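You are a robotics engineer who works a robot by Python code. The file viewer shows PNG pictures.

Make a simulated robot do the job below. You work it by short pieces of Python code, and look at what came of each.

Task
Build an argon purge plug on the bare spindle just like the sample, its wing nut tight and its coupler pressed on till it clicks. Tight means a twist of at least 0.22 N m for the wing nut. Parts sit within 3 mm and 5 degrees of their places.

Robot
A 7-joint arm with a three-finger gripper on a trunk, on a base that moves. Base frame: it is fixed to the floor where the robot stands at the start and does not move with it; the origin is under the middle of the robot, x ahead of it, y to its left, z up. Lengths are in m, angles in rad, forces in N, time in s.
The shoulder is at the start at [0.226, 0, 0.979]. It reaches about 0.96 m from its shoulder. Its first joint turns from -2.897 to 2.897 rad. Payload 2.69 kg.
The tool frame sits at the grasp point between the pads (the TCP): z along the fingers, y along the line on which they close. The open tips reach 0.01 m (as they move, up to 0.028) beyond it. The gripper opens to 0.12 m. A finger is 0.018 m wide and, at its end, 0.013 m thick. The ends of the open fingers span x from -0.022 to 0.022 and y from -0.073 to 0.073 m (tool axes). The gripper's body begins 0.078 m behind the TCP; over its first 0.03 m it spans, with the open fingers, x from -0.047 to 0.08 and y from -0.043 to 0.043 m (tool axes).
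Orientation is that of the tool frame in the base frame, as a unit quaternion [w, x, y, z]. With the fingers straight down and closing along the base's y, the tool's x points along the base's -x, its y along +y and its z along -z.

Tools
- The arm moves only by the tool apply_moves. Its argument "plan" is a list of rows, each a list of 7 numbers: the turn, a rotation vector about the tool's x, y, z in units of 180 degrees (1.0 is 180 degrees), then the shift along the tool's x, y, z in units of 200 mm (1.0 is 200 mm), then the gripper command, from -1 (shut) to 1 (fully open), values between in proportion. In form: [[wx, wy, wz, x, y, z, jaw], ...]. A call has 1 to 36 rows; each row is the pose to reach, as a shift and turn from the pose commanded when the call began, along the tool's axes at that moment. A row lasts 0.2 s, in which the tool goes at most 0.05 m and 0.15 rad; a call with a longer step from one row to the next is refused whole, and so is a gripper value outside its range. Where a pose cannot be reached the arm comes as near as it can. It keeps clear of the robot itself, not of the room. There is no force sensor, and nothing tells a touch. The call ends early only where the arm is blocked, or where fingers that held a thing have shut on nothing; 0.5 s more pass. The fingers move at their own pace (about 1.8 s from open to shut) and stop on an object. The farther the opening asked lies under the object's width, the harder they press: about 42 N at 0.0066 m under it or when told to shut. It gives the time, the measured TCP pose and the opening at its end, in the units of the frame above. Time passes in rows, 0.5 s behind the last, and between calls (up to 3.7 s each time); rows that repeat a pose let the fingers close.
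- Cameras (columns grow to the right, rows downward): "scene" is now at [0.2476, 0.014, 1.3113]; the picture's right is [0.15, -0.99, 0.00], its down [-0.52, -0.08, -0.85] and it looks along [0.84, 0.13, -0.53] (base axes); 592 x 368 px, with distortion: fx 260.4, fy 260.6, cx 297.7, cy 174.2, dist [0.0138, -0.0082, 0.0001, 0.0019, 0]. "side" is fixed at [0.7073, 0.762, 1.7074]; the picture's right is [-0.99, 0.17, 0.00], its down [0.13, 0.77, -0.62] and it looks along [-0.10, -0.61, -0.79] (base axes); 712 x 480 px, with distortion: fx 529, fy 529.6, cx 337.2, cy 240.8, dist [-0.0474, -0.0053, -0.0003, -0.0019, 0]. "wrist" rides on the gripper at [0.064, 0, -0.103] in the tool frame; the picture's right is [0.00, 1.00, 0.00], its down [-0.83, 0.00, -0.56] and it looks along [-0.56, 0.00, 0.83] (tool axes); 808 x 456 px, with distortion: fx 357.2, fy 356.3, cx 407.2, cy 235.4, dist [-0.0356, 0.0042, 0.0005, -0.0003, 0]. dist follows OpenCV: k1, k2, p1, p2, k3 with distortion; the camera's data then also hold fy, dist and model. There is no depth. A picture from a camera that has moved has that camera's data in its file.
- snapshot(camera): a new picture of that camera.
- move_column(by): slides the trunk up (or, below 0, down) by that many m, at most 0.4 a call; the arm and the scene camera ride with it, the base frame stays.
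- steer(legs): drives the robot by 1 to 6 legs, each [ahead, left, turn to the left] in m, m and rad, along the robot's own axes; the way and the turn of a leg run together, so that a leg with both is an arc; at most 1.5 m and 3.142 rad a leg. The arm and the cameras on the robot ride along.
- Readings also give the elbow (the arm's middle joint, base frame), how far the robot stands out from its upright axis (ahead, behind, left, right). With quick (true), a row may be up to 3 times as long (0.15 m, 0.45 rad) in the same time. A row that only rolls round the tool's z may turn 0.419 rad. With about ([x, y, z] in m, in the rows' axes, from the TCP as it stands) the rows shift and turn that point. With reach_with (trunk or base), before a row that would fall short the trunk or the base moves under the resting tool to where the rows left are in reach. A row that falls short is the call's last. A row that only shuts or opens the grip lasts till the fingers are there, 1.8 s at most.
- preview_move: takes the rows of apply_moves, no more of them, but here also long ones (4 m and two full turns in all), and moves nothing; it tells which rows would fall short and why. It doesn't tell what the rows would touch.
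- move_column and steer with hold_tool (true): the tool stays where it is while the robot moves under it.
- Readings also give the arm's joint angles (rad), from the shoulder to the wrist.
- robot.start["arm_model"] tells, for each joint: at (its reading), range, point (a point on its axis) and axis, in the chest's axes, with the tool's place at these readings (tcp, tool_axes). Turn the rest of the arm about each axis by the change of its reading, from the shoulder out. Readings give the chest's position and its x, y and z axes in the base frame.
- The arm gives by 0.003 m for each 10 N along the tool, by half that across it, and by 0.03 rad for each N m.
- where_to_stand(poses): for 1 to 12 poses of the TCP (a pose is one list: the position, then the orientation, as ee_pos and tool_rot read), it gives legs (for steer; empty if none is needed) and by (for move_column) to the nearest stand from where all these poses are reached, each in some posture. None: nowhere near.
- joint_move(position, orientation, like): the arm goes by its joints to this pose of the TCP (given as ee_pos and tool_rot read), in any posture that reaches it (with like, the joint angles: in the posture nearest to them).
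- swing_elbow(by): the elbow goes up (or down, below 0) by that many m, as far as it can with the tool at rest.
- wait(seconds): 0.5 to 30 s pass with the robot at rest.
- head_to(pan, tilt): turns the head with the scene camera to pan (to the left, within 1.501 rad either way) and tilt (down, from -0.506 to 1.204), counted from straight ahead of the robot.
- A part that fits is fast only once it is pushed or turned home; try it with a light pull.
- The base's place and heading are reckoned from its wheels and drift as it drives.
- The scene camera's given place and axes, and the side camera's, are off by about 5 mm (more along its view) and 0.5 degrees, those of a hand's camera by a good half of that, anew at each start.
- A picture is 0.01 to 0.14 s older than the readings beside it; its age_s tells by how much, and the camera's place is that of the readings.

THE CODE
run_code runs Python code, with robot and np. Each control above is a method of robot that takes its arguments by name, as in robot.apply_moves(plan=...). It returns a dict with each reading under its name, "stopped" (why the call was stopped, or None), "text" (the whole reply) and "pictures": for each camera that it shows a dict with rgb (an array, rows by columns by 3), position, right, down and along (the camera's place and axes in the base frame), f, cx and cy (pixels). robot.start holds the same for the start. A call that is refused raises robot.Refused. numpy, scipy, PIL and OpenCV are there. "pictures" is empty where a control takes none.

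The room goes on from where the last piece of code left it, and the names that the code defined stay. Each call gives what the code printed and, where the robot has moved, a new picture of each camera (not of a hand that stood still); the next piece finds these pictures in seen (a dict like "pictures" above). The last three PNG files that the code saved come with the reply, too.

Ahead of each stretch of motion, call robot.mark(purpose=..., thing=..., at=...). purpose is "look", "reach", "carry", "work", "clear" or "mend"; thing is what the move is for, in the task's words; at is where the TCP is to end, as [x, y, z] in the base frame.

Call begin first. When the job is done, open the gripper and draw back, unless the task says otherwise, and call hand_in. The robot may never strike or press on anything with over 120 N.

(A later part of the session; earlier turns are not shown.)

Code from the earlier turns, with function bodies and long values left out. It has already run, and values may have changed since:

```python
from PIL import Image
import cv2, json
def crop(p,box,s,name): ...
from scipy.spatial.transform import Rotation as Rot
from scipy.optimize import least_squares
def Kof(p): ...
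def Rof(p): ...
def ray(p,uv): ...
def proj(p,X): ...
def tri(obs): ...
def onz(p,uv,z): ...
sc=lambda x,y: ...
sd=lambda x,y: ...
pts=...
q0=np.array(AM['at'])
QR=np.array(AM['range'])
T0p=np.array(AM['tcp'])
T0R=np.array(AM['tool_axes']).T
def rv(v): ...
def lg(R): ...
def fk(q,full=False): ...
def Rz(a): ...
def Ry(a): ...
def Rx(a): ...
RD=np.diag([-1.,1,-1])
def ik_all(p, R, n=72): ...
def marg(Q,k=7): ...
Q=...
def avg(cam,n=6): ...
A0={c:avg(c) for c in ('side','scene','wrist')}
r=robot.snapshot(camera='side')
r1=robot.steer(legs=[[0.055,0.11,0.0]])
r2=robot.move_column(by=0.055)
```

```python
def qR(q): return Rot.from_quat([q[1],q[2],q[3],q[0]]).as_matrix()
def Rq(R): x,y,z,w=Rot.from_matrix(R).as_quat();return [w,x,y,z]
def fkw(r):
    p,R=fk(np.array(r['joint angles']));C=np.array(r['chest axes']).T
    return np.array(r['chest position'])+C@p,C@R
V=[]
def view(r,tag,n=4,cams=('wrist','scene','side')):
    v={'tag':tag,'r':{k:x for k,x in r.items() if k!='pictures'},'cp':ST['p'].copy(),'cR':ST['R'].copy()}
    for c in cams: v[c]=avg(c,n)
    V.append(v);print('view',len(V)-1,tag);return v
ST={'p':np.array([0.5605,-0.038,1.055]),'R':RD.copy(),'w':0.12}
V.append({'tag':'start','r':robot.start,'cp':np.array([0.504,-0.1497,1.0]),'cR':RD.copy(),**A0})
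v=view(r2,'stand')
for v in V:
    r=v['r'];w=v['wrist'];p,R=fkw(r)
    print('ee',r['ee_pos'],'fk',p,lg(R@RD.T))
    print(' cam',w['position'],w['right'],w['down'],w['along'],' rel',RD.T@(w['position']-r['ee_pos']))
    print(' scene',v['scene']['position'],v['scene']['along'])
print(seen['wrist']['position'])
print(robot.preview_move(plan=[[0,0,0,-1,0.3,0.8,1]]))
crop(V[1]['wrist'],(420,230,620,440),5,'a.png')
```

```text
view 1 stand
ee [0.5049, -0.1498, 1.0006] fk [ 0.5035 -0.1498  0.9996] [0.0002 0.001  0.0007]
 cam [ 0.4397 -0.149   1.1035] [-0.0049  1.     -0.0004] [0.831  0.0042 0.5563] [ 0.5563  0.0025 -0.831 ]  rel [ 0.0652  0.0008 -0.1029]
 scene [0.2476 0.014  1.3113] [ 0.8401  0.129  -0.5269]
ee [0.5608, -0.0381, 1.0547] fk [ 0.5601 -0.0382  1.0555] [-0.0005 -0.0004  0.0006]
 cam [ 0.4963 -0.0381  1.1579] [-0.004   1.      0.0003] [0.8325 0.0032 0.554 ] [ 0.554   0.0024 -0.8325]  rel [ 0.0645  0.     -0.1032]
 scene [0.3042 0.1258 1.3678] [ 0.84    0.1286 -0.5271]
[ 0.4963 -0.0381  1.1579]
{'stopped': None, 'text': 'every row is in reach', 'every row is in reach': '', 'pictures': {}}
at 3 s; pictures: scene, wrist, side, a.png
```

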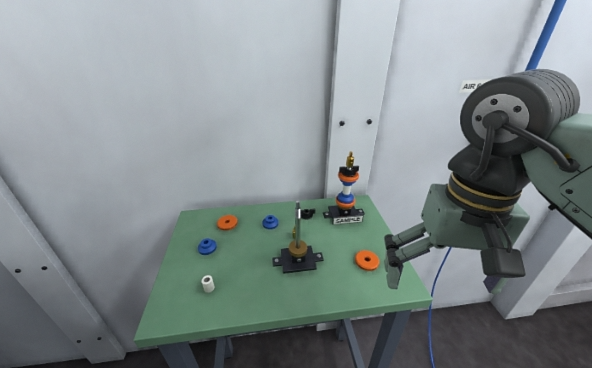

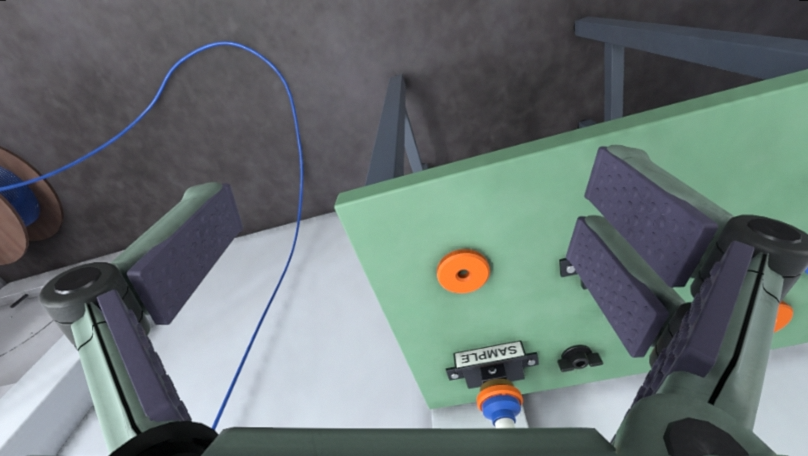

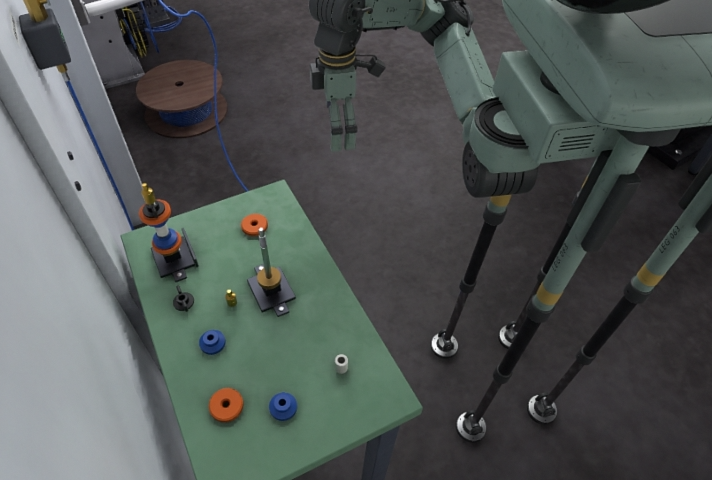

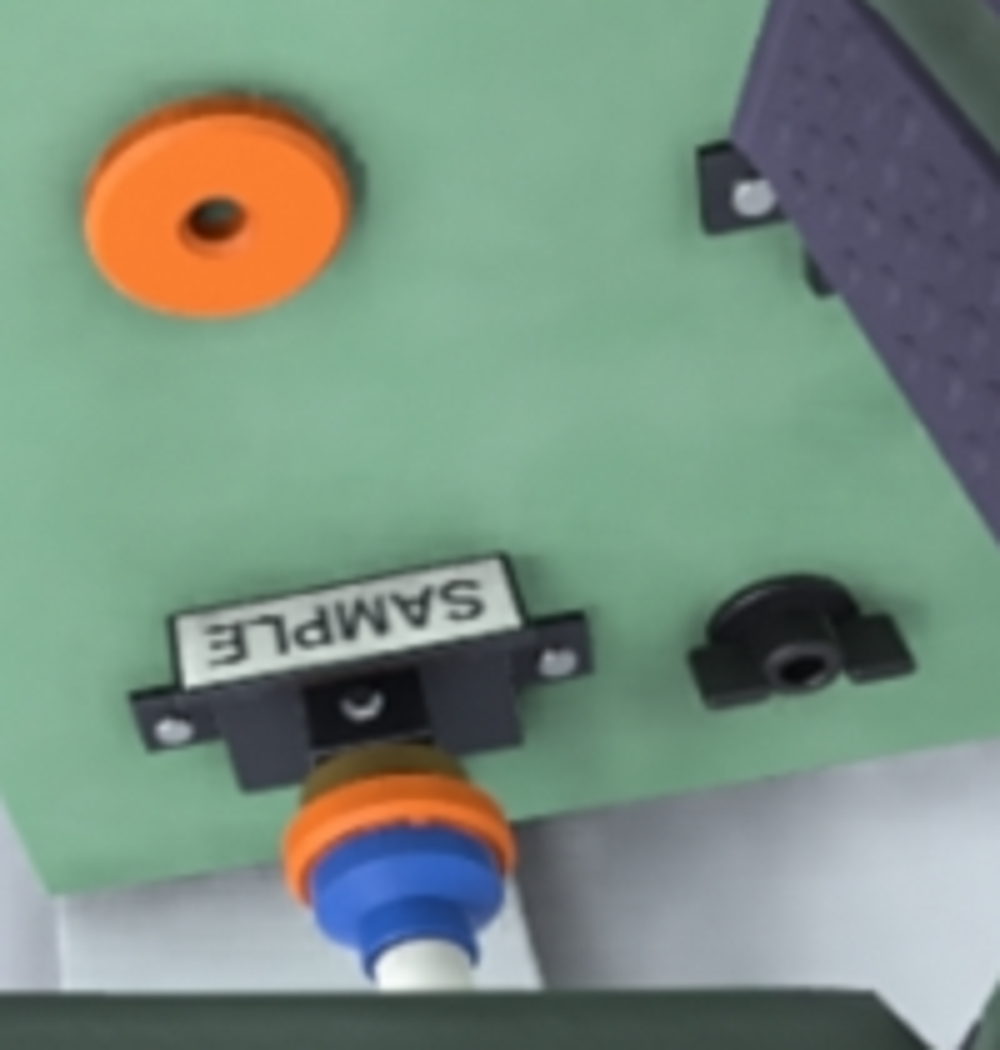

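```python
LOG=[]
def jaw(w): return float(np.clip(w/0.06-1,-1,1))
def rows_of(poses):
    out=[]
    for p,R,w in poses:
        out.append([*(lg(ST['R'].T@R)/np.pi),*(ST['R'].T@(np.array(p)-ST['p'])/0.2),jaw(w)])
    return [[float(x) for x in r] for r in out]
def path(wps,v=0.04,wv=0.13,blend=0.03,ease=True):
    # wps: (p,R,w); corners are rounded, speed eased at both ends
    W=[(ST['p'],ST['R'],ST['w'])]
    for p,R,w in wps: W.append((np.array(p,float),W[-1][1] if R is None else R,W[-1][2] if w is None else w))
    D=[]
    for a,b in zip(W[:-1],W[1:]):
        r=lg(a[1].T@b[1]);L=max(np.linalg.norm(b[0]-a[0])/v,np.linalg.norm(r)/wv,1e-3);n=max(int(L*40),2)
        for s in np.arange(n)/n: D.append((a[0]+(b[0]-a[0])*s,a[1]@rv(r*s),a[2]+(b[2]-a[2])*s))
    D.append(W[-1]);Pp=np.array([d[0] for d in D]);k=int(blend/v*40);N=len(D)
    Ps=np.array([Pp[i-min(k,i,N-1-i):i+min(k,i,N-1-i)+1].mean(0) for i in range(N)])
    T=(N-1)/40;n=int(np.ceil(T+(1 if ease else 0)))
    st=np.ones(n)
    if ease and n>1: st[0]=st[-1]=0.5
    idx=np.round(np.cumsum(st)/st.sum()*(N-1)).astype(int)
    return [(Ps[i],D[i][1],D[i][2]) for i in idx]
def run(poses,show=True):
    for i in range(0,len(poses),36):
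        ch=poses[i:i+36];r=robot.apply_moves(plan=rows_of(ch))
        ST.update(p=np.array(ch[-1][0],float),R=ch[-1][1],w=ch[-1][2])
        LOG.append({'cp':ST['p'].copy(),'cR':ST['R'].copy(),'w':ST['w'],'r':r})
        if r['stopped']: print('STOPPED',r['text']);break
    if show: rep(r)
    return r
def rep(r):
    p,R=fkw(r)
    print('t',r['clock'],'cmd',ST['p'],'ee-cmd mm',np.round((r['ee_pos']-ST['p'])*1e3,1),'fk-cmd',np.round((p-ST['p'])*1e3,1),'rot',np.round(lg(qR(r['tool_rot'])@ST['R'].T),4),'w',r['grip_width'],'\n  q',r['joint angles'],'chest',r['chest position'],'elbow',r['elbow'])
def go(wps,**k): return run(path(wps,**k))
def prev(poses):
    s=max(1,int(np.ceil(len(poses)/36)));print(robot.preview_move(plan=rows_of(poses[::-1][::s][::-1]))['text'])
robot.mark(purpose='reach',thing='first orange seal of the purge plug',at=[0.759,0.025,0.875])
pl=path([([0.759,0.025,0.96],RD,0.075),([0.759,0.025,0.915],RD,0.075)]);prev(pl)
r=run(pl);print(r.keys(),r['pictures'].keys());v=view(r,'hover seal1')
```

```text
every row is in reach
t 5.2 cmd [0.759 0.025 0.915] ee-cmd mm [-1.4 -0.6 -0.9] fk-cmd [ 0.1 -0.7 -0. ] rot [-0.002  0.002 -0.002] w 0.0744 
  q [1.117, 1.785, -1.438, 1.82, -1.328, 1.644, -2.416] chest [0.1835, 0.1118, 1.0346] elbow [0.4675, -0.1883, 1.114]
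dict_keys(['stopped', 'text', 'clock', 'ee_pos', 'tool_rot', 'grip_width', 'joint angles', 'elbow', "joints allow a turn about the tool's z of", 'trunk travel left (down, up)', 'robot x, y, heading', 'stands out', 'chest position', 'chest axes', 'head pan, tilt', 'pictures']) dict_keys([])
view 2 hover seal1
at 5 s; pictures: scene, wrist, side
```

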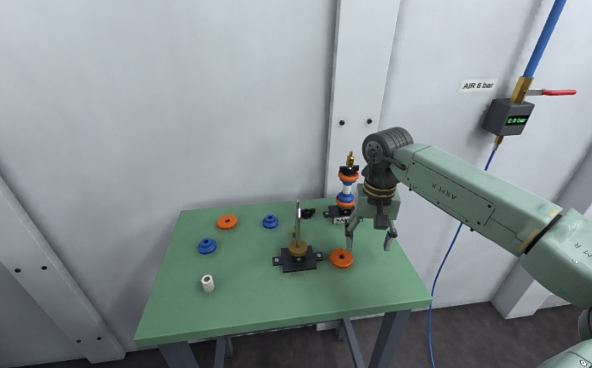

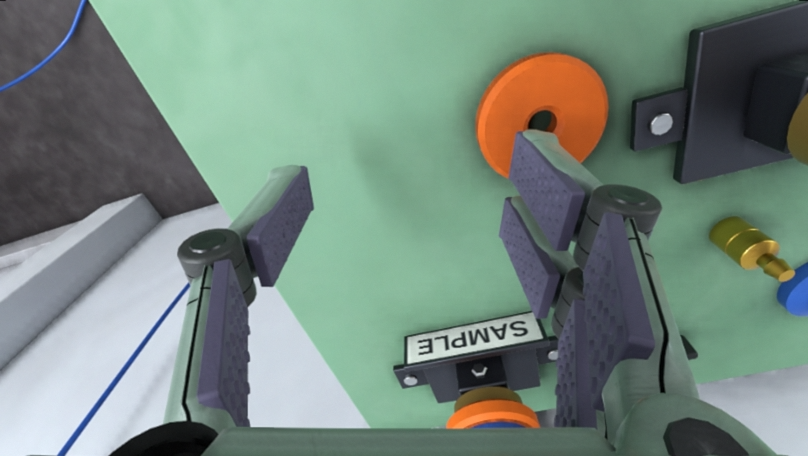

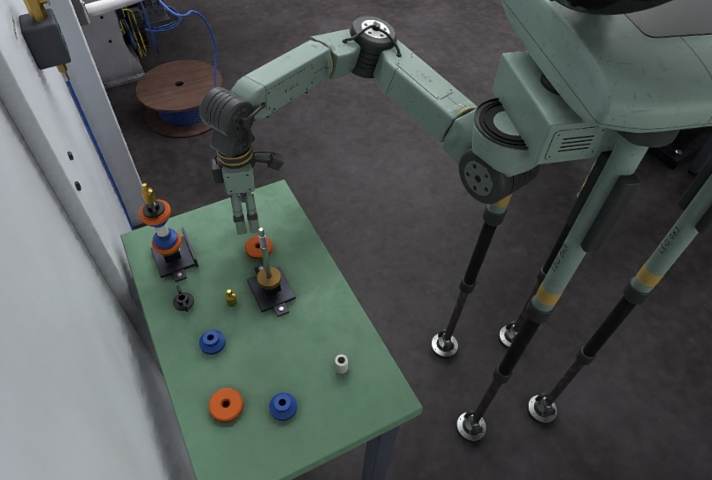

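```python
print(r["joints allow a turn about the tool's z of"])
w=V[2]['wrist'];print(w['position'],w['right'],w['down'],w['along'])
def gcrop(p,box,s,name,step=10,pts=None,gamma=1.0):
    from PIL import ImageDraw
    a=p['rgb'] if isinstance(p,dict) else p
    a=(255*(a/255.)**gamma).astype(np.uint8)
    im=Image.fromarray(a).crop(box);im=im.resize((int(im.width*s),int(im.height*s)),Image.BICUBIC);d=ImageDraw.Draw(im)
    f=lambda u,v:((u-box[0]+.5)*s-.5,(v-box[1]+.5)*s-.5)
    for u in range(-(-box[0]//step)*step,box[2],step):
        x,_=f(u,0);d.line([x,0,x,8],fill='yellow');d.text((x+2,8),str(u),fill='yellow')
    for vv in range(-(-box[1]//step)*step,box[3],step):
        _,y=f(0,vv);d.line([0,y,8,y],fill='yellow');d.text((10,y-5),str(vv),fill='yellow')
    if pts is not None:
        for u,vv in pts:
            x,y=f(u,vv);d.ellipse([x-1,y-1,x+1,y+1],fill=(255,0,255))
    im.save(name)
crop(w,(460,0,808,220),4,'a.png');crop(w,(380,200,808,456),3,'b.png')
crop(V[2]['side'],(190,120,320,330),5,'c.png')
print(np.abs(seen['wrist']['rgb'].astype(float)-w['rgb'])[40:190,470:620].mean())
```

```text
[5.585, -0.524]
[0.6947 0.024  1.0193] [-0.0036  1.     -0.0004] [0.8322 0.0032 0.5546] [ 0.5546  0.0016 -0.8322]
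3.3014666666666668
at 5 s; pictures: a.png, b.png, c.png
```

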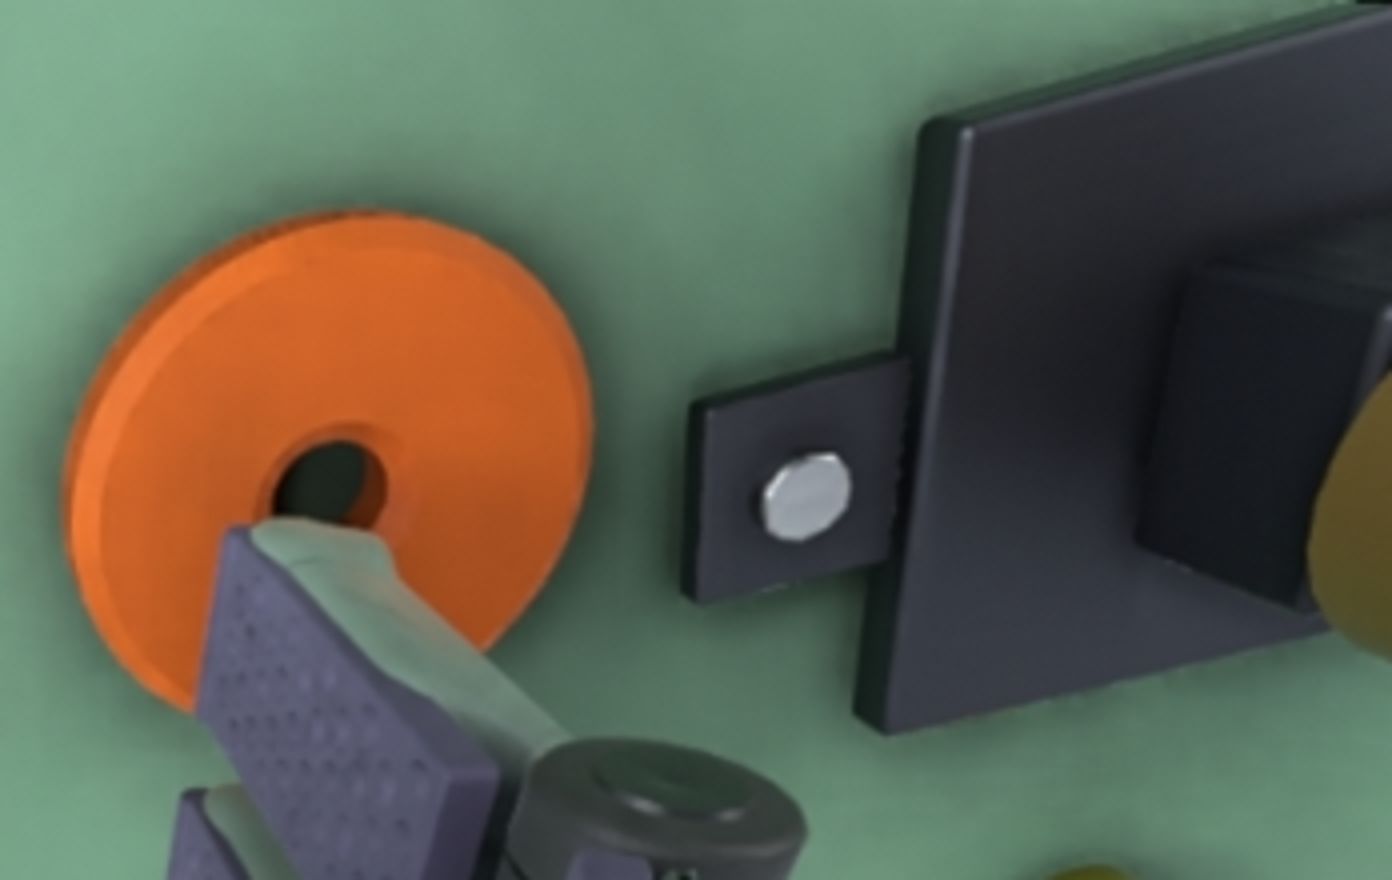

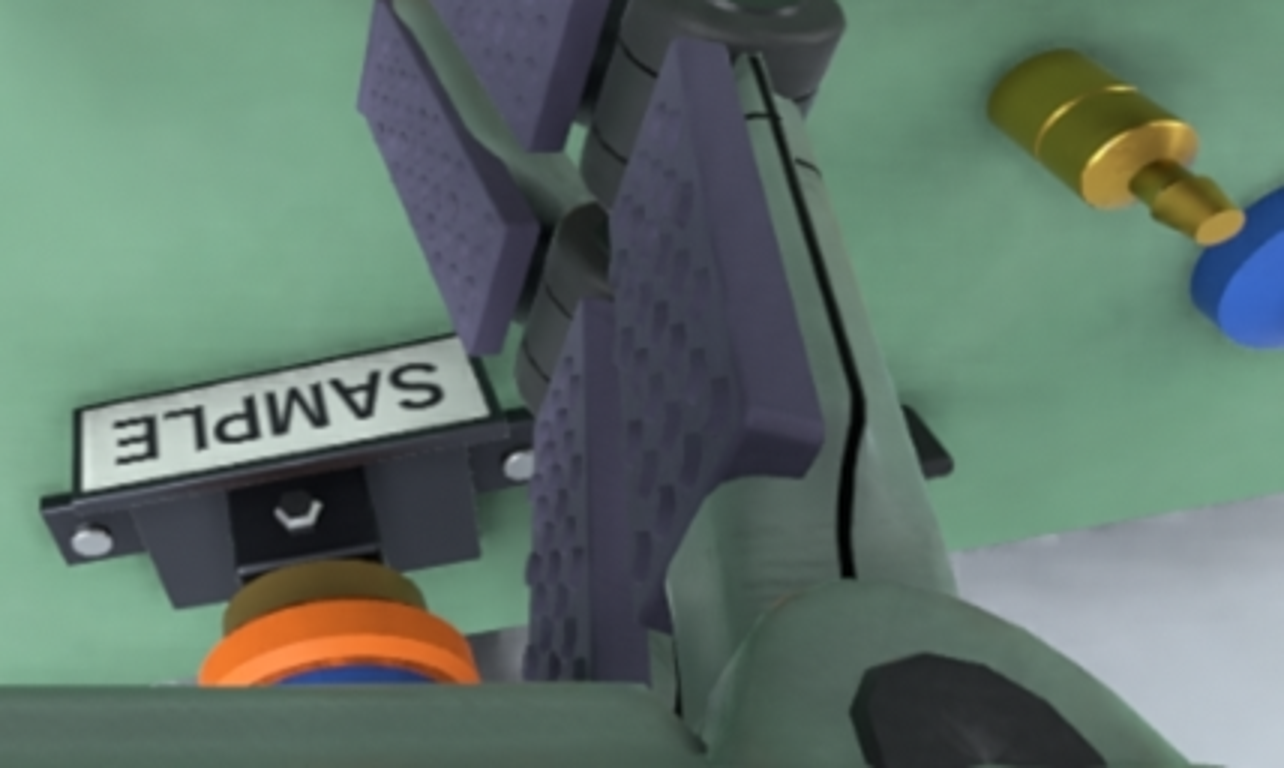

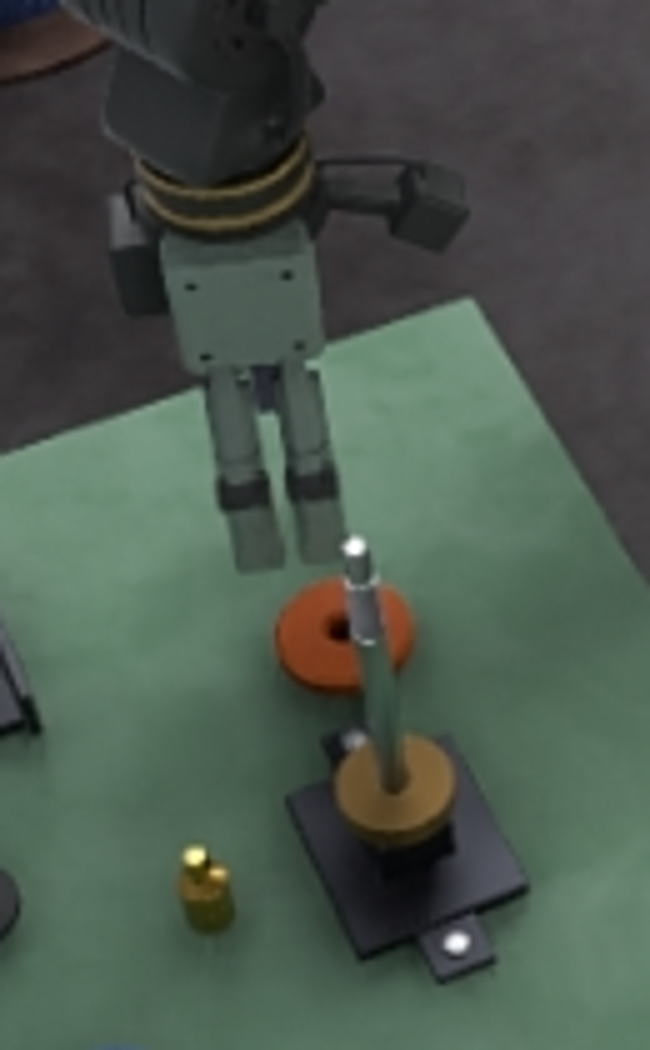

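```python
def tiles(items,name,s=8,h=20,cols=4,gamma=0.8,marks=None):
    from PIL import ImageDraw
    n=len(items);W=2*h*s;im=Image.new('RGB',(W*min(cols,n),W*(-(-n//cols))));d=ImageDraw.Draw(im)
    for i,(p,uv,*lab) in enumerate(items):
        M=np.array([[1/s,0,uv[0]-h],[0,1/s,uv[1]-h]])
        a=cv2.warpAffine((255*(p['rgb']/255.)**gamma).astype(np.uint8),M,(W,W),flags=cv2.INTER_CUBIC|cv2.WARP_INVERSE_MAP)
        x,y=(i%cols)*W,(i//cols)*W;im.paste(Image.fromarray(a),(x,y));cx,cy=x+W//2,y+W//2
        for a_,b_ in ((-14,-5),(5,14)): d.line([cx+a_,cy,cx+b_,cy],fill='red');d.line([cx,cy+a_,cx,cy+b_],fill='red')
        d.rectangle([x,y,x+W,y+W],outline='white');d.text((x+4,y+4),f"{lab[0] if lab else i} {uv[0]:.1f},{uv[1]:.1f}",fill='yellow')
    im.save(name)
w0,w2=V[1]['wrist'],V[2]['wrist']
it=[(w0,(229,184)),(w0,(242,229)),(w0,(599,148)),(w0,(585,196)),(w0,(578,217)),(w0,(567,257)),
(w2,(307,166)),(w2,(313,208)),(w2,(516.5,132)),(w2,(508.5,177)),(w2,(505,198)),(w2,(499,235))]
tiles(it,'a.png')
```

```text
at 5 s; pictures: a.png
```

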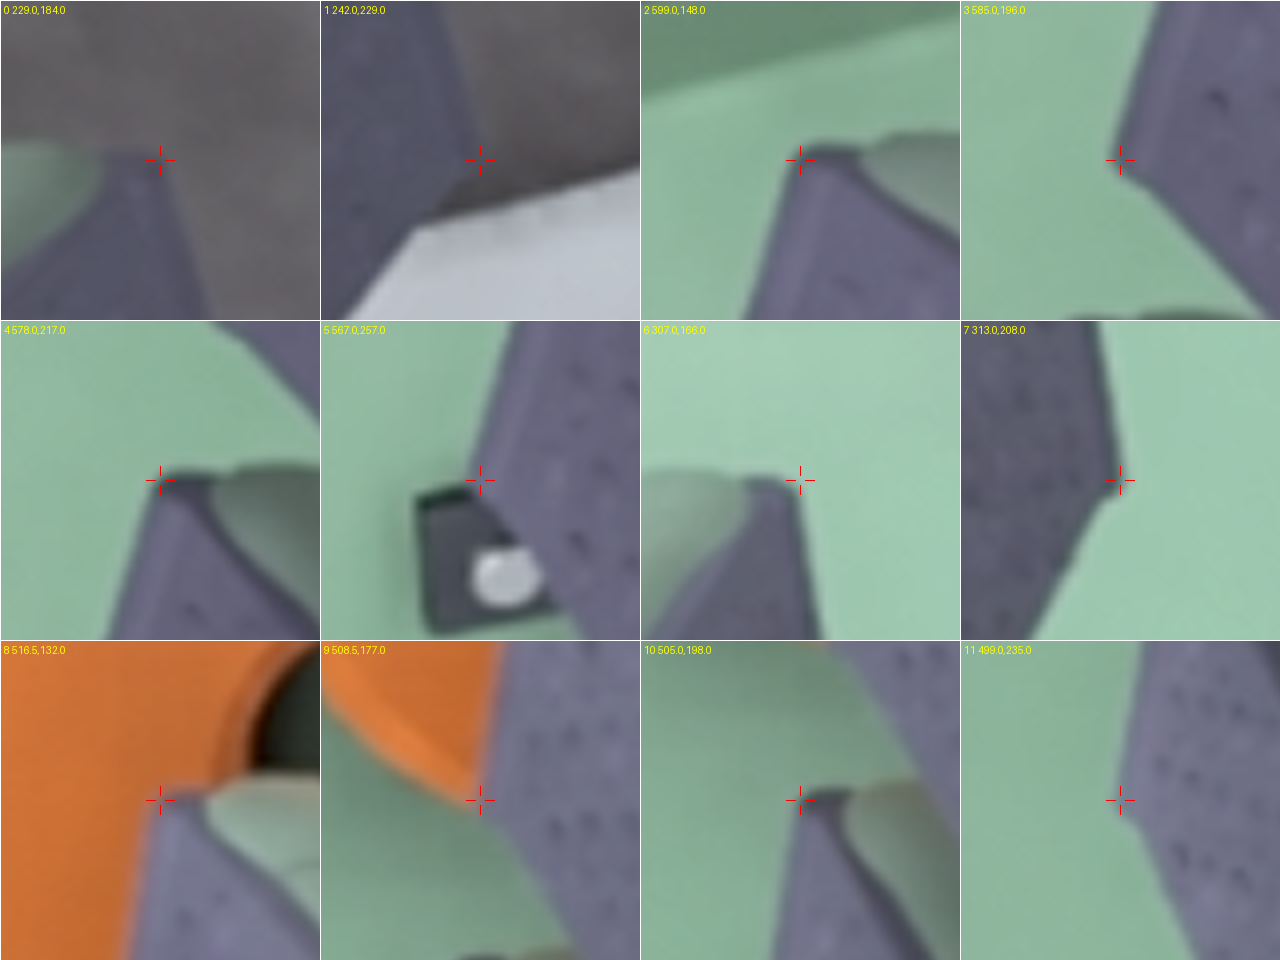

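```python
def cu(box0,s): return lambda x,y:(box0[0]+(x+.5)/s-.5,box0[1]+(y+.5)/s-.5)
OBS=[]
def ob(vi,cam,d,f=None,sig=0.4):
    for k,uv in d.items(): OBS.append((vi,cam,k,np.array(f(*uv) if f else uv,float),sig))
ob(0,'scene',{k:a for k,(a,b) in pts.items()},sc,0.5);ob(0,'side',{k:b for k,(a,b) in pts.items()},sd,0.5)
ob(0,'side',{'cornerNR':sd(697,78)});ob(0,'scene',{'cornerNR':(379,253)},sig=1)
ob(2,'wrist',{'scrR':(807,497)},cu((460,0),4))
ob(2,'wrist',{'sampScrR':(91,541),'sampScrL':(522,464),'lab1':(81,411),'lab2':(80,492),'lab3':(490,417),'coupler':(1219,226)},cu((380,200),3))
ob(1,'wrist',{'scrR':(754,198),'sampScrR':(173,730),'sampScrL':(557,662),'lab1':(176,618),'lab2':(184,688),'lab3':(523,626),'cornerFarR':(50,895),'nut':(803,668),'orR':(212,222)},cu((420,230),5))
ob(0,'wrist',{'scrR':(1570,443),'lab1':(1086,633),'cornerNR':(895,375)},cu((0,100),2),0.8)
ob(1,'wrist',{'cornerNR':(334.5,206)},sig=1)
FING={1:(0.1198,[(229.2,182.8),(242,229.3),(598,146.2),(583.3,197.5),(577.2,215.8),(564.9,258)]),
      2:(0.0744,[(306.2,165.4),(313.6,209.8),(515.7,130.9),(507.4,179),(504.6,196.7),(498.1,237)])}
def orth(M): u,s,vt=np.linalg.svd(M);return u@vt
def given_mount():
    ps=[];Rs=[]
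    for v in V:
        if 'wrist' not in v: continue
        w=v['wrist'];pf,Rf=fkw(v['r']);R=orth(Rf*2+qR(v['r']['tool_rot']));p=(pf+v['r']['ee_pos'])/2
        ps.append(R.T@(w['position']-p));Rs.append(R.T@Rof(w))
    return np.mean(ps,0),orth(np.sum(Rs,0))
def prj(p,pos,R,X):
    Xc=(np.atleast_2d(X)-pos)@R;x=Xc[:,0]/Xc[:,2];y=Xc[:,1]/Xc[:,2];k1,k2,p1,p2,k3=p['dist'];r2=x*x+y*y;g=1+k1*r2+k2*r2*r2
    return np.c_[p['f']*(x*g+2*p1*x*y+p2*(r2+2*x*x))+p['cx'],p['fy']*(y*g+p1*(r2+2*y*y)+2*p2*x*y)+p['cy']]
CAL={}
def BA(verbose=True):
    Mp,MR=given_mount()
    from collections import Counter
    cnt=Counter(o[2] for o in OBS);names=[k for k in cnt if cnt[k]>1];O=[o for o in OBS if cnt[o[2]]>1]
    X0=np.array([tri([(V[o[0]][o[1]],o[3]) for o in O if o[2]==k])[0] for k in names])
    wv=sorted({o[0] for o in O if o[1]=='wrist'});fk_=sorted(FING)
    def unpack(x):
        c={'Mp':Mp,'MR':MR,'wr':x[0:6],'scene':x[6:12],'side':x[12:18],'odo':x[18:21],'ab':x[21:23]};i=23
        c['zt']=dict(zip(fk_,x[i:i+len(fk_)]));i+=len(fk_)
        c['vn']=dict(zip(wv,x[i:i+6*len(wv)].reshape(-1,6)));i+=6*len(wv)
        c['X']=dict(zip(names,x[i:].reshape(-1,3)));return c
    def res(x,det=False):
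        c=unpack(x);r=[];cache={}
        for vi,cam,k,uv,sig in O:
            if (vi,cam) not in cache: cache[vi,cam]=campose(vi,cam,c)
            r.append((prj(V[vi][cam],*cache[vi,cam],c['X'][k])[0]-uv)/sig)
        if det: return r
        a,b=c['ab']
        for vi in fk_:
            w_,uv=FING[vi];z=c['zt'][vi]
            Xf=np.array([[a,-w_/2,z],[-a,-w_/2,z],[b+a,w_/2,z],[b-a,w_/2,z],[a-b,w_/2,z],[-a-b,w_/2,z]])
            r.append(((prj(V[vi]['wrist'],*mount(c),Xf)-np.array(uv))/0.8).ravel())
        r+= [c['wr']/([.003]*3+[.005]*3),c['scene']/([.007]*3+[.009]*3),c['side']/([.007]*3+[.009]*3),c['odo']/[.002,.002,.003],[(a-.009)/.0005,(a+b-.022)/.0005,(c['zt'][1]-0.010)/.0005]]
        r+=[c['vn'][k]/([.0004]*3+[.001]*3) for k in wv]
        return np.concatenate(r)
    x0=np.r_[np.zeros(21),.009,.013,[.02]*len(fk_),np.zeros(6*len(wv)),X0.ravel()]
    s=least_squares(res,x0,x_scale=1e-3,loss='soft_l1',f_scale=2);c=unpack(s.x);sd_=unpack(np.sqrt(np.diag(np.linalg.inv(s.jac.T@s.jac))));CAL.clear();CAL.update(c)
    if verbose:
        print('cost',s.cost,len(s.fun)-len(x0),'Mp',Mp)
        for k in ('wr','scene','side','odo','ab'): print(k,c[k],'+-',sd_[k])
        print('zt',{FING[k][0]:round(float(z),4) for k,z in c['zt'].items()})
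        for k in names: print(k,c['X'][k],'+-',sd_['X'][k]*1e3)
        for o,r in zip(O,res(s.x,True)):
            if np.abs(r).max()>2: print('  big',o[:3],r*o[4])
        for k in wv: print('vn',k,np.round(c['vn'][k]*1e3,1))
def mount(c=CAL): return c['Mp']+c['wr'][:3],rv(c['wr'][3:])@c['MR']
def toolpose(vi,c=CAL):
    w=V[vi]['wrist'];R=orth(Rof(w))@c['MR'].T;p=w['position']-R@c['Mp'];n=c['vn'].get(vi%len(V),np.zeros(6))
    return p+n[:3],rv(n[3:])@R
def campose(vi,cam,c=CAL):
    if cam=='wrist':
        p,R=toolpose(vi,c);mp,mR=mount(c);pos,Rc=p+R@mp,R@mR
    else:
        q=V[vi][cam];pos,Rc=q['position']+c[cam][:3],rv(c[cam][3:])@orth(Rof(q))
    if vi==0 and cam!='side':
        Q=Rz(c['odo'][2]);pos,Rc=Q@pos+[*c['odo'][:2],0],Q@Rc
    return pos,Rc
def mk(p,pos,R): q=dict(p);q.update(position=pos,right=R[:,0],down=R[:,1],along=R[:,2]);return q
def C(vi,cam='wrist'): return mk(V[vi][cam],*campose(vi,cam))
def CT(vi): return mk(V[vi]['wrist'],*mount())
BA()
```

```text
cost 320.83215275712195 65 Mp [ 0.0642  0.0001 -0.1036]
wr [-0.0033  0.      0.0058  0.0029 -0.0054  0.006 ] +- [0.0003 0.0004 0.0006 0.0028 0.0027 0.0017]
scene [-0.0054 -0.0032  0.0017  0.0009  0.0068 -0.0014] +- [0.0031 0.0038 0.004  0.0054 0.0051 0.0045]
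side [-0.0083  0.0043  0.0017 -0.0061  0.0026  0.0006] +- [0.0054 0.0052 0.0052 0.0046 0.0051 0.004 ]
odo [ 0.0016  0.0007 -0.0031] +- [0.0015 0.0017 0.0023]
ab [0.0092 0.0129] +- [0.0001 0.0001]
zt {0.1198: 0.0099, 0.0744: 0.0242}
orR [0.7489 0.0194 0.8576] +- [1.3806 0.735  1.8404]
orL [0.8245 0.4061 0.86  ] +- [1.6829 2.2577 2.5923]
blueFar [0.8444 0.2848 0.8712] +- [1.5851 1.8636 2.2731]
blueNear [0.7312 0.4245 0.8721] +- [1.6066 2.2734 2.5534]
white [0.6234 0.3702 0.8797] +- [1.5308 2.077  2.4352]
nut [0.8969 0.1863 0.8635] +- [1.6762 1.2738 1.6529]
coupler [0.8052 0.2037 0.8876] +- [1.015  1.4354 1.2705]
spTop [0.7289 0.1869 1.0311] +- [1.4318 1.6444 1.8226]
sampTop [0.919  0.0757 1.0574] +- [2.0319 1.7138 1.8554]
scrL [0.7142 0.2369 0.855 ] +- [1.3546 1.6806 2.2053]
scrR [0.744  0.1372 0.8551] +- [0.6673 0.9271 1.3326]
sampScrL [0.905  0.1254 0.8547] +- [1.7287 1.0065 1.6184]
cornerFarR [ 1.0318 -0.0051  0.8462] +- [2.5729 1.0621 2.063 ]
cornerNR [ 0.6731 -0.1124  0.8453] +- [1.5296 1.2012 2.4294]
sampScrR [0.9348 0.0251 0.8545] +- [5.3549 0.6978 3.6829]
lab1 [0.8899 0.0227 0.8516] +- [3.1155 0.6206 2.7139]
lab2 [0.8901 0.0226 0.8729] +- [4.1869 0.5856 3.1247]
lab3 [0.8752 0.1079 0.8657] +- [7.815  3.6665 6.4707]
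  big (0, 'wrist', 'scrR') [-103.0147   20.2034]
vn 0 [ 0.1  0.  -0.2 -0.   0.4 -0.5]
vn 1 [ 0.2 -0.1  0.4  0.1 -0.8 -0.1]
vn 2 [-0.2  0.  -0.2 -0.1  0.1  0.3]
at 5 s; pictures: none, as the robot has not moved
```

```python
OBS=[(o[0],o[1],'scrL',o[3],o[4]) if o[:3]==(0,'wrist','scrR') else o for o in OBS]
BA()
from scipy.ndimage import map_coordinates,gaussian_filter1d
def basis(ax):
    ax=np.array(ax,float);ax/=np.linalg.norm(ax);t=np.array([1.,0,0]) if abs(ax[0])<0.9 else np.array([0,0,1.]);e1=t-ax*(ax@t);e1/=np.linalg.norm(e1);return e1,np.cross(ax,e1),ax
def circ(c,r,ax=(0,0,1),n=90):
    e1,e2,_=basis(ax);t=np.linspace(0,2*np.pi,n,endpoint=False);return np.array(c)+r*(np.outer(np.cos(t),e1)+np.outer(np.sin(t),e2))
def edges(p,uv,nrm,rng=3,thr=4):
    s=np.arange(-rng-1,rng+1.01,0.1);out=[];im=p['rgb'].astype(float)
    for a,n in zip(uv,nrm):
        q=a+np.outer(s,n)
        if q.min()<0 or q[:,0].max()>im.shape[1]-1 or q[:,1].max()>im.shape[0]-1: continue
        pr=np.array([map_coordinates(im[...,k],[q[:,1],q[:,0]],order=1) for k in range(3)])
        g=np.linalg.norm(gaussian_filter1d(pr,6,axis=1,order=1,mode='nearest'),axis=0)*10;i=np.argmax(g[10:-10])+10
        if g[i]>thr and 10<i<len(s)-11: out.append(q[i])
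    return np.array(out).reshape(-1,2)
def cedges(p,c,r,ax=(0,0,1),keep=None,rng=3,thr=4,n=90):
    uv=proj(p,circ(c,r,ax,n));t=np.roll(uv,-1,0)-np.roll(uv,1,0);nr=np.c_[t[:,1],-t[:,0]];nr/=np.linalg.norm(nr,axis=1)[:,None]
    m=np.array([keep(*a) for a in uv]) if keep else np.ones(len(uv),bool)
    return edges(p,uv[m],nr[m],rng,thr)
def pdist(poly,E):
    a=poly;d=np.roll(poly,-1,0)-a;t=np.clip(((E[:,None]-a)*d).sum(2)/(d*d).sum(1),0,1);dv=E[:,None]-a-t[...,None]*d;D=np.linalg.norm(dv,axis=2);j=D.argmin(1);i=np.arange(len(E))
    return D[i,j]*np.sign(dv[i,j,0]*d[j,1]-dv[i,j,1]*d[j,0])
def cres(p,E,c,r,ax=(0,0,1)): return pdist(prj(p,p['position'],Rof(p),circ(c,r,ax,120)),E)
def hull(p,c,prof,ax=(0,0,1)):
    ax=basis(ax)[2];uv=prj(p,p['position'],Rof(p),np.vstack([circ(np.array(c)+ax*h,r,ax,120) for r,h in prof]))
    return uv[cv2.convexHull(uv.astype(np.float32),returnPoints=False)[:,0]]
def wire(p,c,prof,ax=(0,0,1),n=60):
    ax=basis(ax)[2];return proj(p,np.vstack([circ(np.array(c)+ax*h,r,ax,n) for r,h in prof]))
p=C(2);f=cu((460,0),4)
c=onz(p,f(331,492),0.856);print(c)
for q in [(72,520),(594,420),(370,211),(500,640),(195,712),(100,530),(370,240),(572,420),(388,490),(340,440),(273,505)]: print(np.linalg.norm(onz(p,f(*q),0.856)-c))
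gcrop(p,(465,40,625,200),6,'a.png',pts=wire(p,c,[(0.028,0),(0.026,0.002),(0.028,-0.008),(0.0057,0),(0.0057,-0.008)]))
```

```text
cost 13.638627414352914 65 Mp [ 0.0642  0.0001 -0.1036]
wr [-0.0032 -0.0002  0.0059  0.0017 -0.0064  0.0052] +- [0.0003 0.0004 0.0006 0.0026 0.0026 0.0017]
scene [-0.0037 -0.0042  0.0012  0.0016  0.0057 -0.0036] +- [0.0028 0.0038 0.0037 0.0053 0.0049 0.0044]
side [-0.0075  0.0035  0.0023 -0.0055  0.0029 -0.0013] +- [0.0052 0.0049 0.005  0.0045 0.005  0.0038]
odo [-0.0003  0.001  -0.0009] +- [0.0012 0.0016 0.0021]
ab [0.0092 0.0129] +- [0.0001 0.0001]
zt {0.1198: 0.0099, 0.0744: 0.0241}
orR [0.7483 0.0195 0.8585] +- [1.3306 0.7129 1.7764]
orL [0.8243 0.4057 0.8607] +- [1.6308 2.1784 2.4825]
blueFar [0.844  0.2845 0.872 ] +- [1.5446 1.8116 2.1946]
blueNear [0.7311 0.4243 0.8727] +- [1.5381 2.1928 2.3985]
white [0.6232 0.37   0.8801] +- [1.4476 2.0139 2.2518]
nut [0.8962 0.1861 0.8645] +- [1.6235 1.2327 1.5991]
coupler [0.8048 0.2034 0.8881] +- [0.9855 1.3767 1.2358]
spTop [0.7285 0.1866 1.0315] +- [1.4029 1.6095 1.7326]
sampTop [0.9181 0.0755 1.0581] +- [1.9833 1.683  1.8313]
scrL [0.7134 0.2369 0.8556] +- [1.2025 1.5494 1.5996]
scrR [0.7438 0.1368 0.856 ] +- [0.6539 0.8802 1.2798]
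sampScrL [0.9042 0.1252 0.8556] +- [1.6718 0.9781 1.5672]
cornerFarR [ 1.0304 -0.0048  0.8474] +- [2.4539 1.0351 1.9903]
cornerNR [ 0.6718 -0.1111  0.8465] +- [1.4304 1.0222 2.2752]
sampScrR [0.9339 0.0253 0.8554] +- [5.3067 0.6888 3.6399]
lab1 [0.8859 0.0228 0.8551] +- [2.7225 0.6025 2.4118]
lab2 [0.8891 0.0227 0.8738] +- [4.1349 0.5784 3.0789]
lab3 [0.8761 0.1085 0.8653] +- [7.8034 3.6621 6.4483]
vn 0 [ 0.   0.1 -0.1  0.   0.2 -0.2]
vn 1 [ 0.2 -0.1  0.2 -0.  -0.6 -0.3]
vn 2 [-0.2  0.1 -0.2 -0.1  0.1  0.3]
[0.7438 0.083  0.856 ]
0.028487772217853074
0.028208731998902788
0.028241328261626716
0.02912729744512102
0.028758686367993214
0.02543443270386192
0.025553234931738604
0.025900824968519573
0.0062931157123974546
0.005647784552245359
0.006348552842022155
at 5 s; pictures: a.png
```

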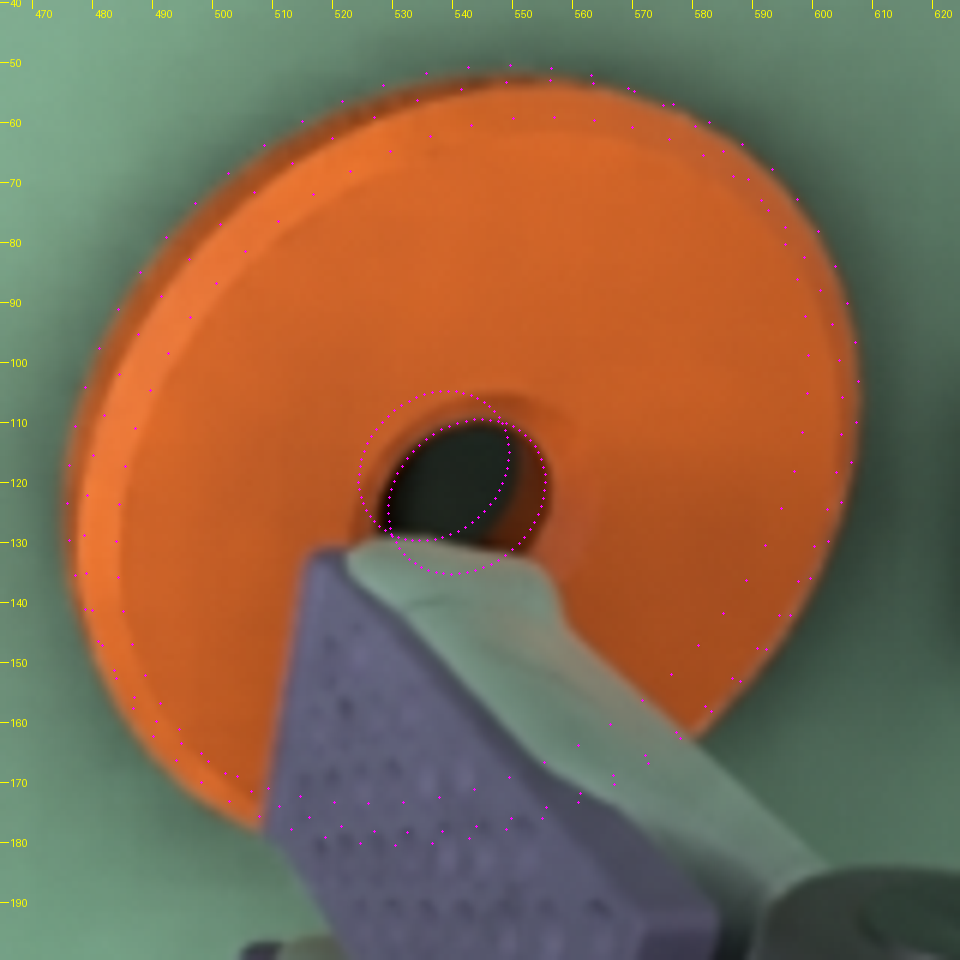

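```python
def intool(vi,cam):
    p,R=toolpose(vi);pos,Rc=campose(vi,cam);return mk(V[vi][cam],R.T@(pos-p),R.T@Rc)
def onax(p,uv,k,val):
    o,d=ray(p,uv);return o+d*(val-o[k])/d[k]
f=cu((310,0),7)
for q,y in [((616,408),.016),((570,465),.016),((545,345),-.016),((165,538),.02),((160,430),.02),((255,600),.043),((435,592),.043),((245,440),.043),((437,430),.043),((207,320),0),((437,320),0)]: print(q,onax(intool(0,'side'),f(*q),1,y))
f=cu((370,50),4)
for q in [(622,895),(475,895)]: print(onax(intool(0,'scene'),f(*q),0,0.088))
f=cu((460,0),4)
for q in [(700,402),(692,603)]: print('lug',onz(C(2),f(*q),0.85))
for q in [(965,128),(888,735)]: print('plate',onz(C(2),f(*q),0.855))
for q,y in [((584,190),.0372+.003),((567,250),.0372+.003),((660,208),None),((178,255),None)]:
    print(q,onax(CT(2),q,1,y) if y else onax(CT(2),q,0,0.022 if q[0]>400 else 0.009))
print('palm edge',onax(CT(2),(407,428),2,-0.078))
```

```text
(616, 408) [ 0.0817  0.016  -0.1209]
(570, 465) [ 0.0697  0.016  -0.1037]
(545, 345) [ 0.0685 -0.016  -0.1227]
(165, 538) [-0.0486  0.02   -0.095 ]
(160, 430) [-0.0499  0.02   -0.1299]
(255, 600) [-0.0268  0.043  -0.0876]
(435, 592) [ 0.0253  0.043  -0.0844]
(245, 440) [-0.0303  0.043  -0.1393]
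(437, 430) [ 0.0231  0.043  -0.1369]
(207, 320) [-0.0332  0.     -0.15  ]
(437, 320) [ 0.0321  0.     -0.1437]
[ 0.088  -0.0105 -0.121 ]
[ 0.088   0.0165 -0.1158]
lug [0.7351 0.1248 0.85  ]
lug [0.7585 0.1319 0.85  ]
plate [0.7072 0.1395 0.855 ]
plate [0.7734 0.1594 0.855 ]
(584, 190) [ 0.0242  0.0402 -0.0249]
(567, 250) [ 0.0076  0.0402 -0.0255]
(660, 208) [ 0.022   0.0564 -0.0292]
(178, 255) [ 0.009  -0.056  -0.0296]
palm edge [ 0.0226 -0.0002 -0.078 ]
at 5 s; pictures: none, as the robot has not moved
```

```python
def tip(w): return 0.028-0.065+np.sqrt(0.065**2-(w/2-0.015)**2)
def Y(deg): return Rz(np.radians(deg))@RD
robot.mark(purpose='reach',thing='first orange seal of the purge plug',at=[0.744,0.083,0.876])
pl=path([([0.7445,0.0835,0.895],Y(-55),0.075)]);prev(pl)
r=run(pl);v=view(r,'hover seal1 b')
```

```text
every row is in reach
t 7.5 cmd [0.7445 0.0835 0.895 ] ee-cmd mm [0.2 1.3 0.3] fk-cmd [1.7 0.1 0.3] rot [ 0.      0.     -0.0005] w 0.0744 
  q [1.044, 1.874, -1.532, 1.909, -1.271, 1.508, -1.319] chest [0.1835, 0.1118, 1.0346] elbow [0.4854, -0.1676, 1.1458]
view 3 hover seal1 b
at 7 s; pictures: scene, wrist, side
```

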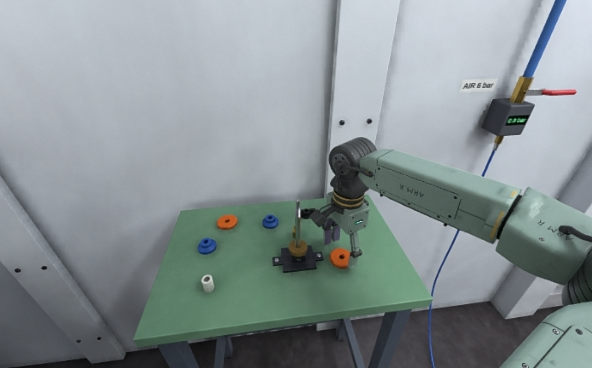

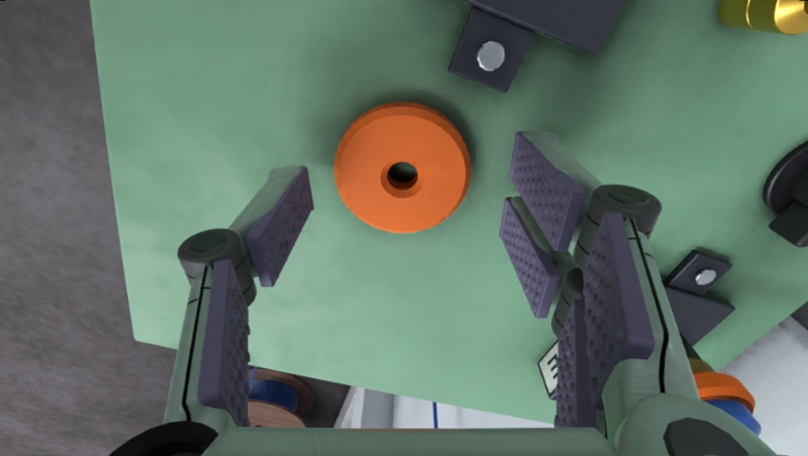

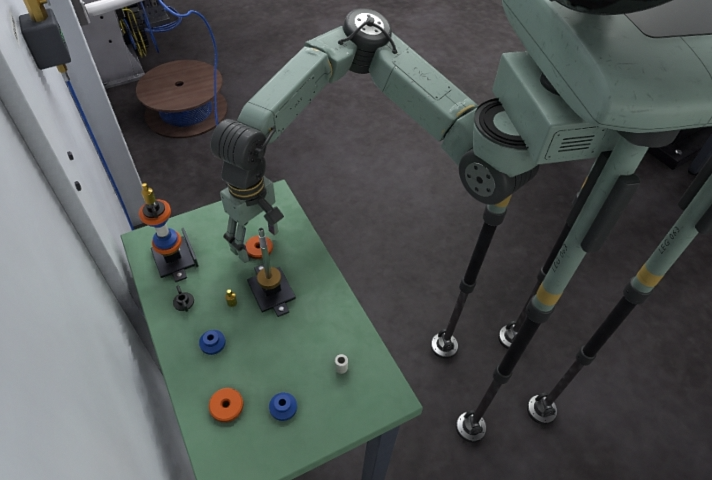

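```python
def blob(p,uv,h=16,thr=None):
    u,v=int(round(uv[0])),int(round(uv[1]));a=p['rgb'][max(v-h,0):v+h+1,max(u-h,0):u+h+1].astype(np.float32)[...,2]
    a=cv2.resize(a,None,fx=8,fy=8,interpolation=cv2.INTER_CUBIC);c=(min(v,h)*8+4,min(u,h)*8+4)
    t=thr or (a[c]+np.percentile(a,25))/2
    n,l,st,ce=cv2.connectedComponentsWithStats((a>t).astype(np.uint8));k=l[c]
    return (max(u-h,0)+(ce[k][0]+.5)/8-.5,max(v-h,0)+(ce[k][1]+.5)/8-.5)
w=V[3]['wrist'];b1=blob(w,(491,56),20);b2=blob(w,(706,277),14);print(b1,b2,blob(V[2]['wrist'],(661,124)))
tiles([(w,b1),(w,b2),(w,(134,339.5)),(w,(402.5,176)),(w,(506.5,92)),(w,(448.5,70)),(w,(595,53.5)),(V[2]['wrist'],(634,150.3)),(V[2]['wrist'],(636,101.5)),(V[2]['wrist'],(682,183.5)),(V[2]['wrist'],(542.3,123))],'a.png')
crop(w,(320,90,490,250),6,'b.png')
```

```text
(np.float64(490.54693236803075), np.float64(55.80658539402339)) (np.float64(705.3345492632187), np.float64(276.9667906674372)) (np.float64(661.2145791075051), np.float64(123.83433344602209))
at 7 s; pictures: a.png, b.png
```

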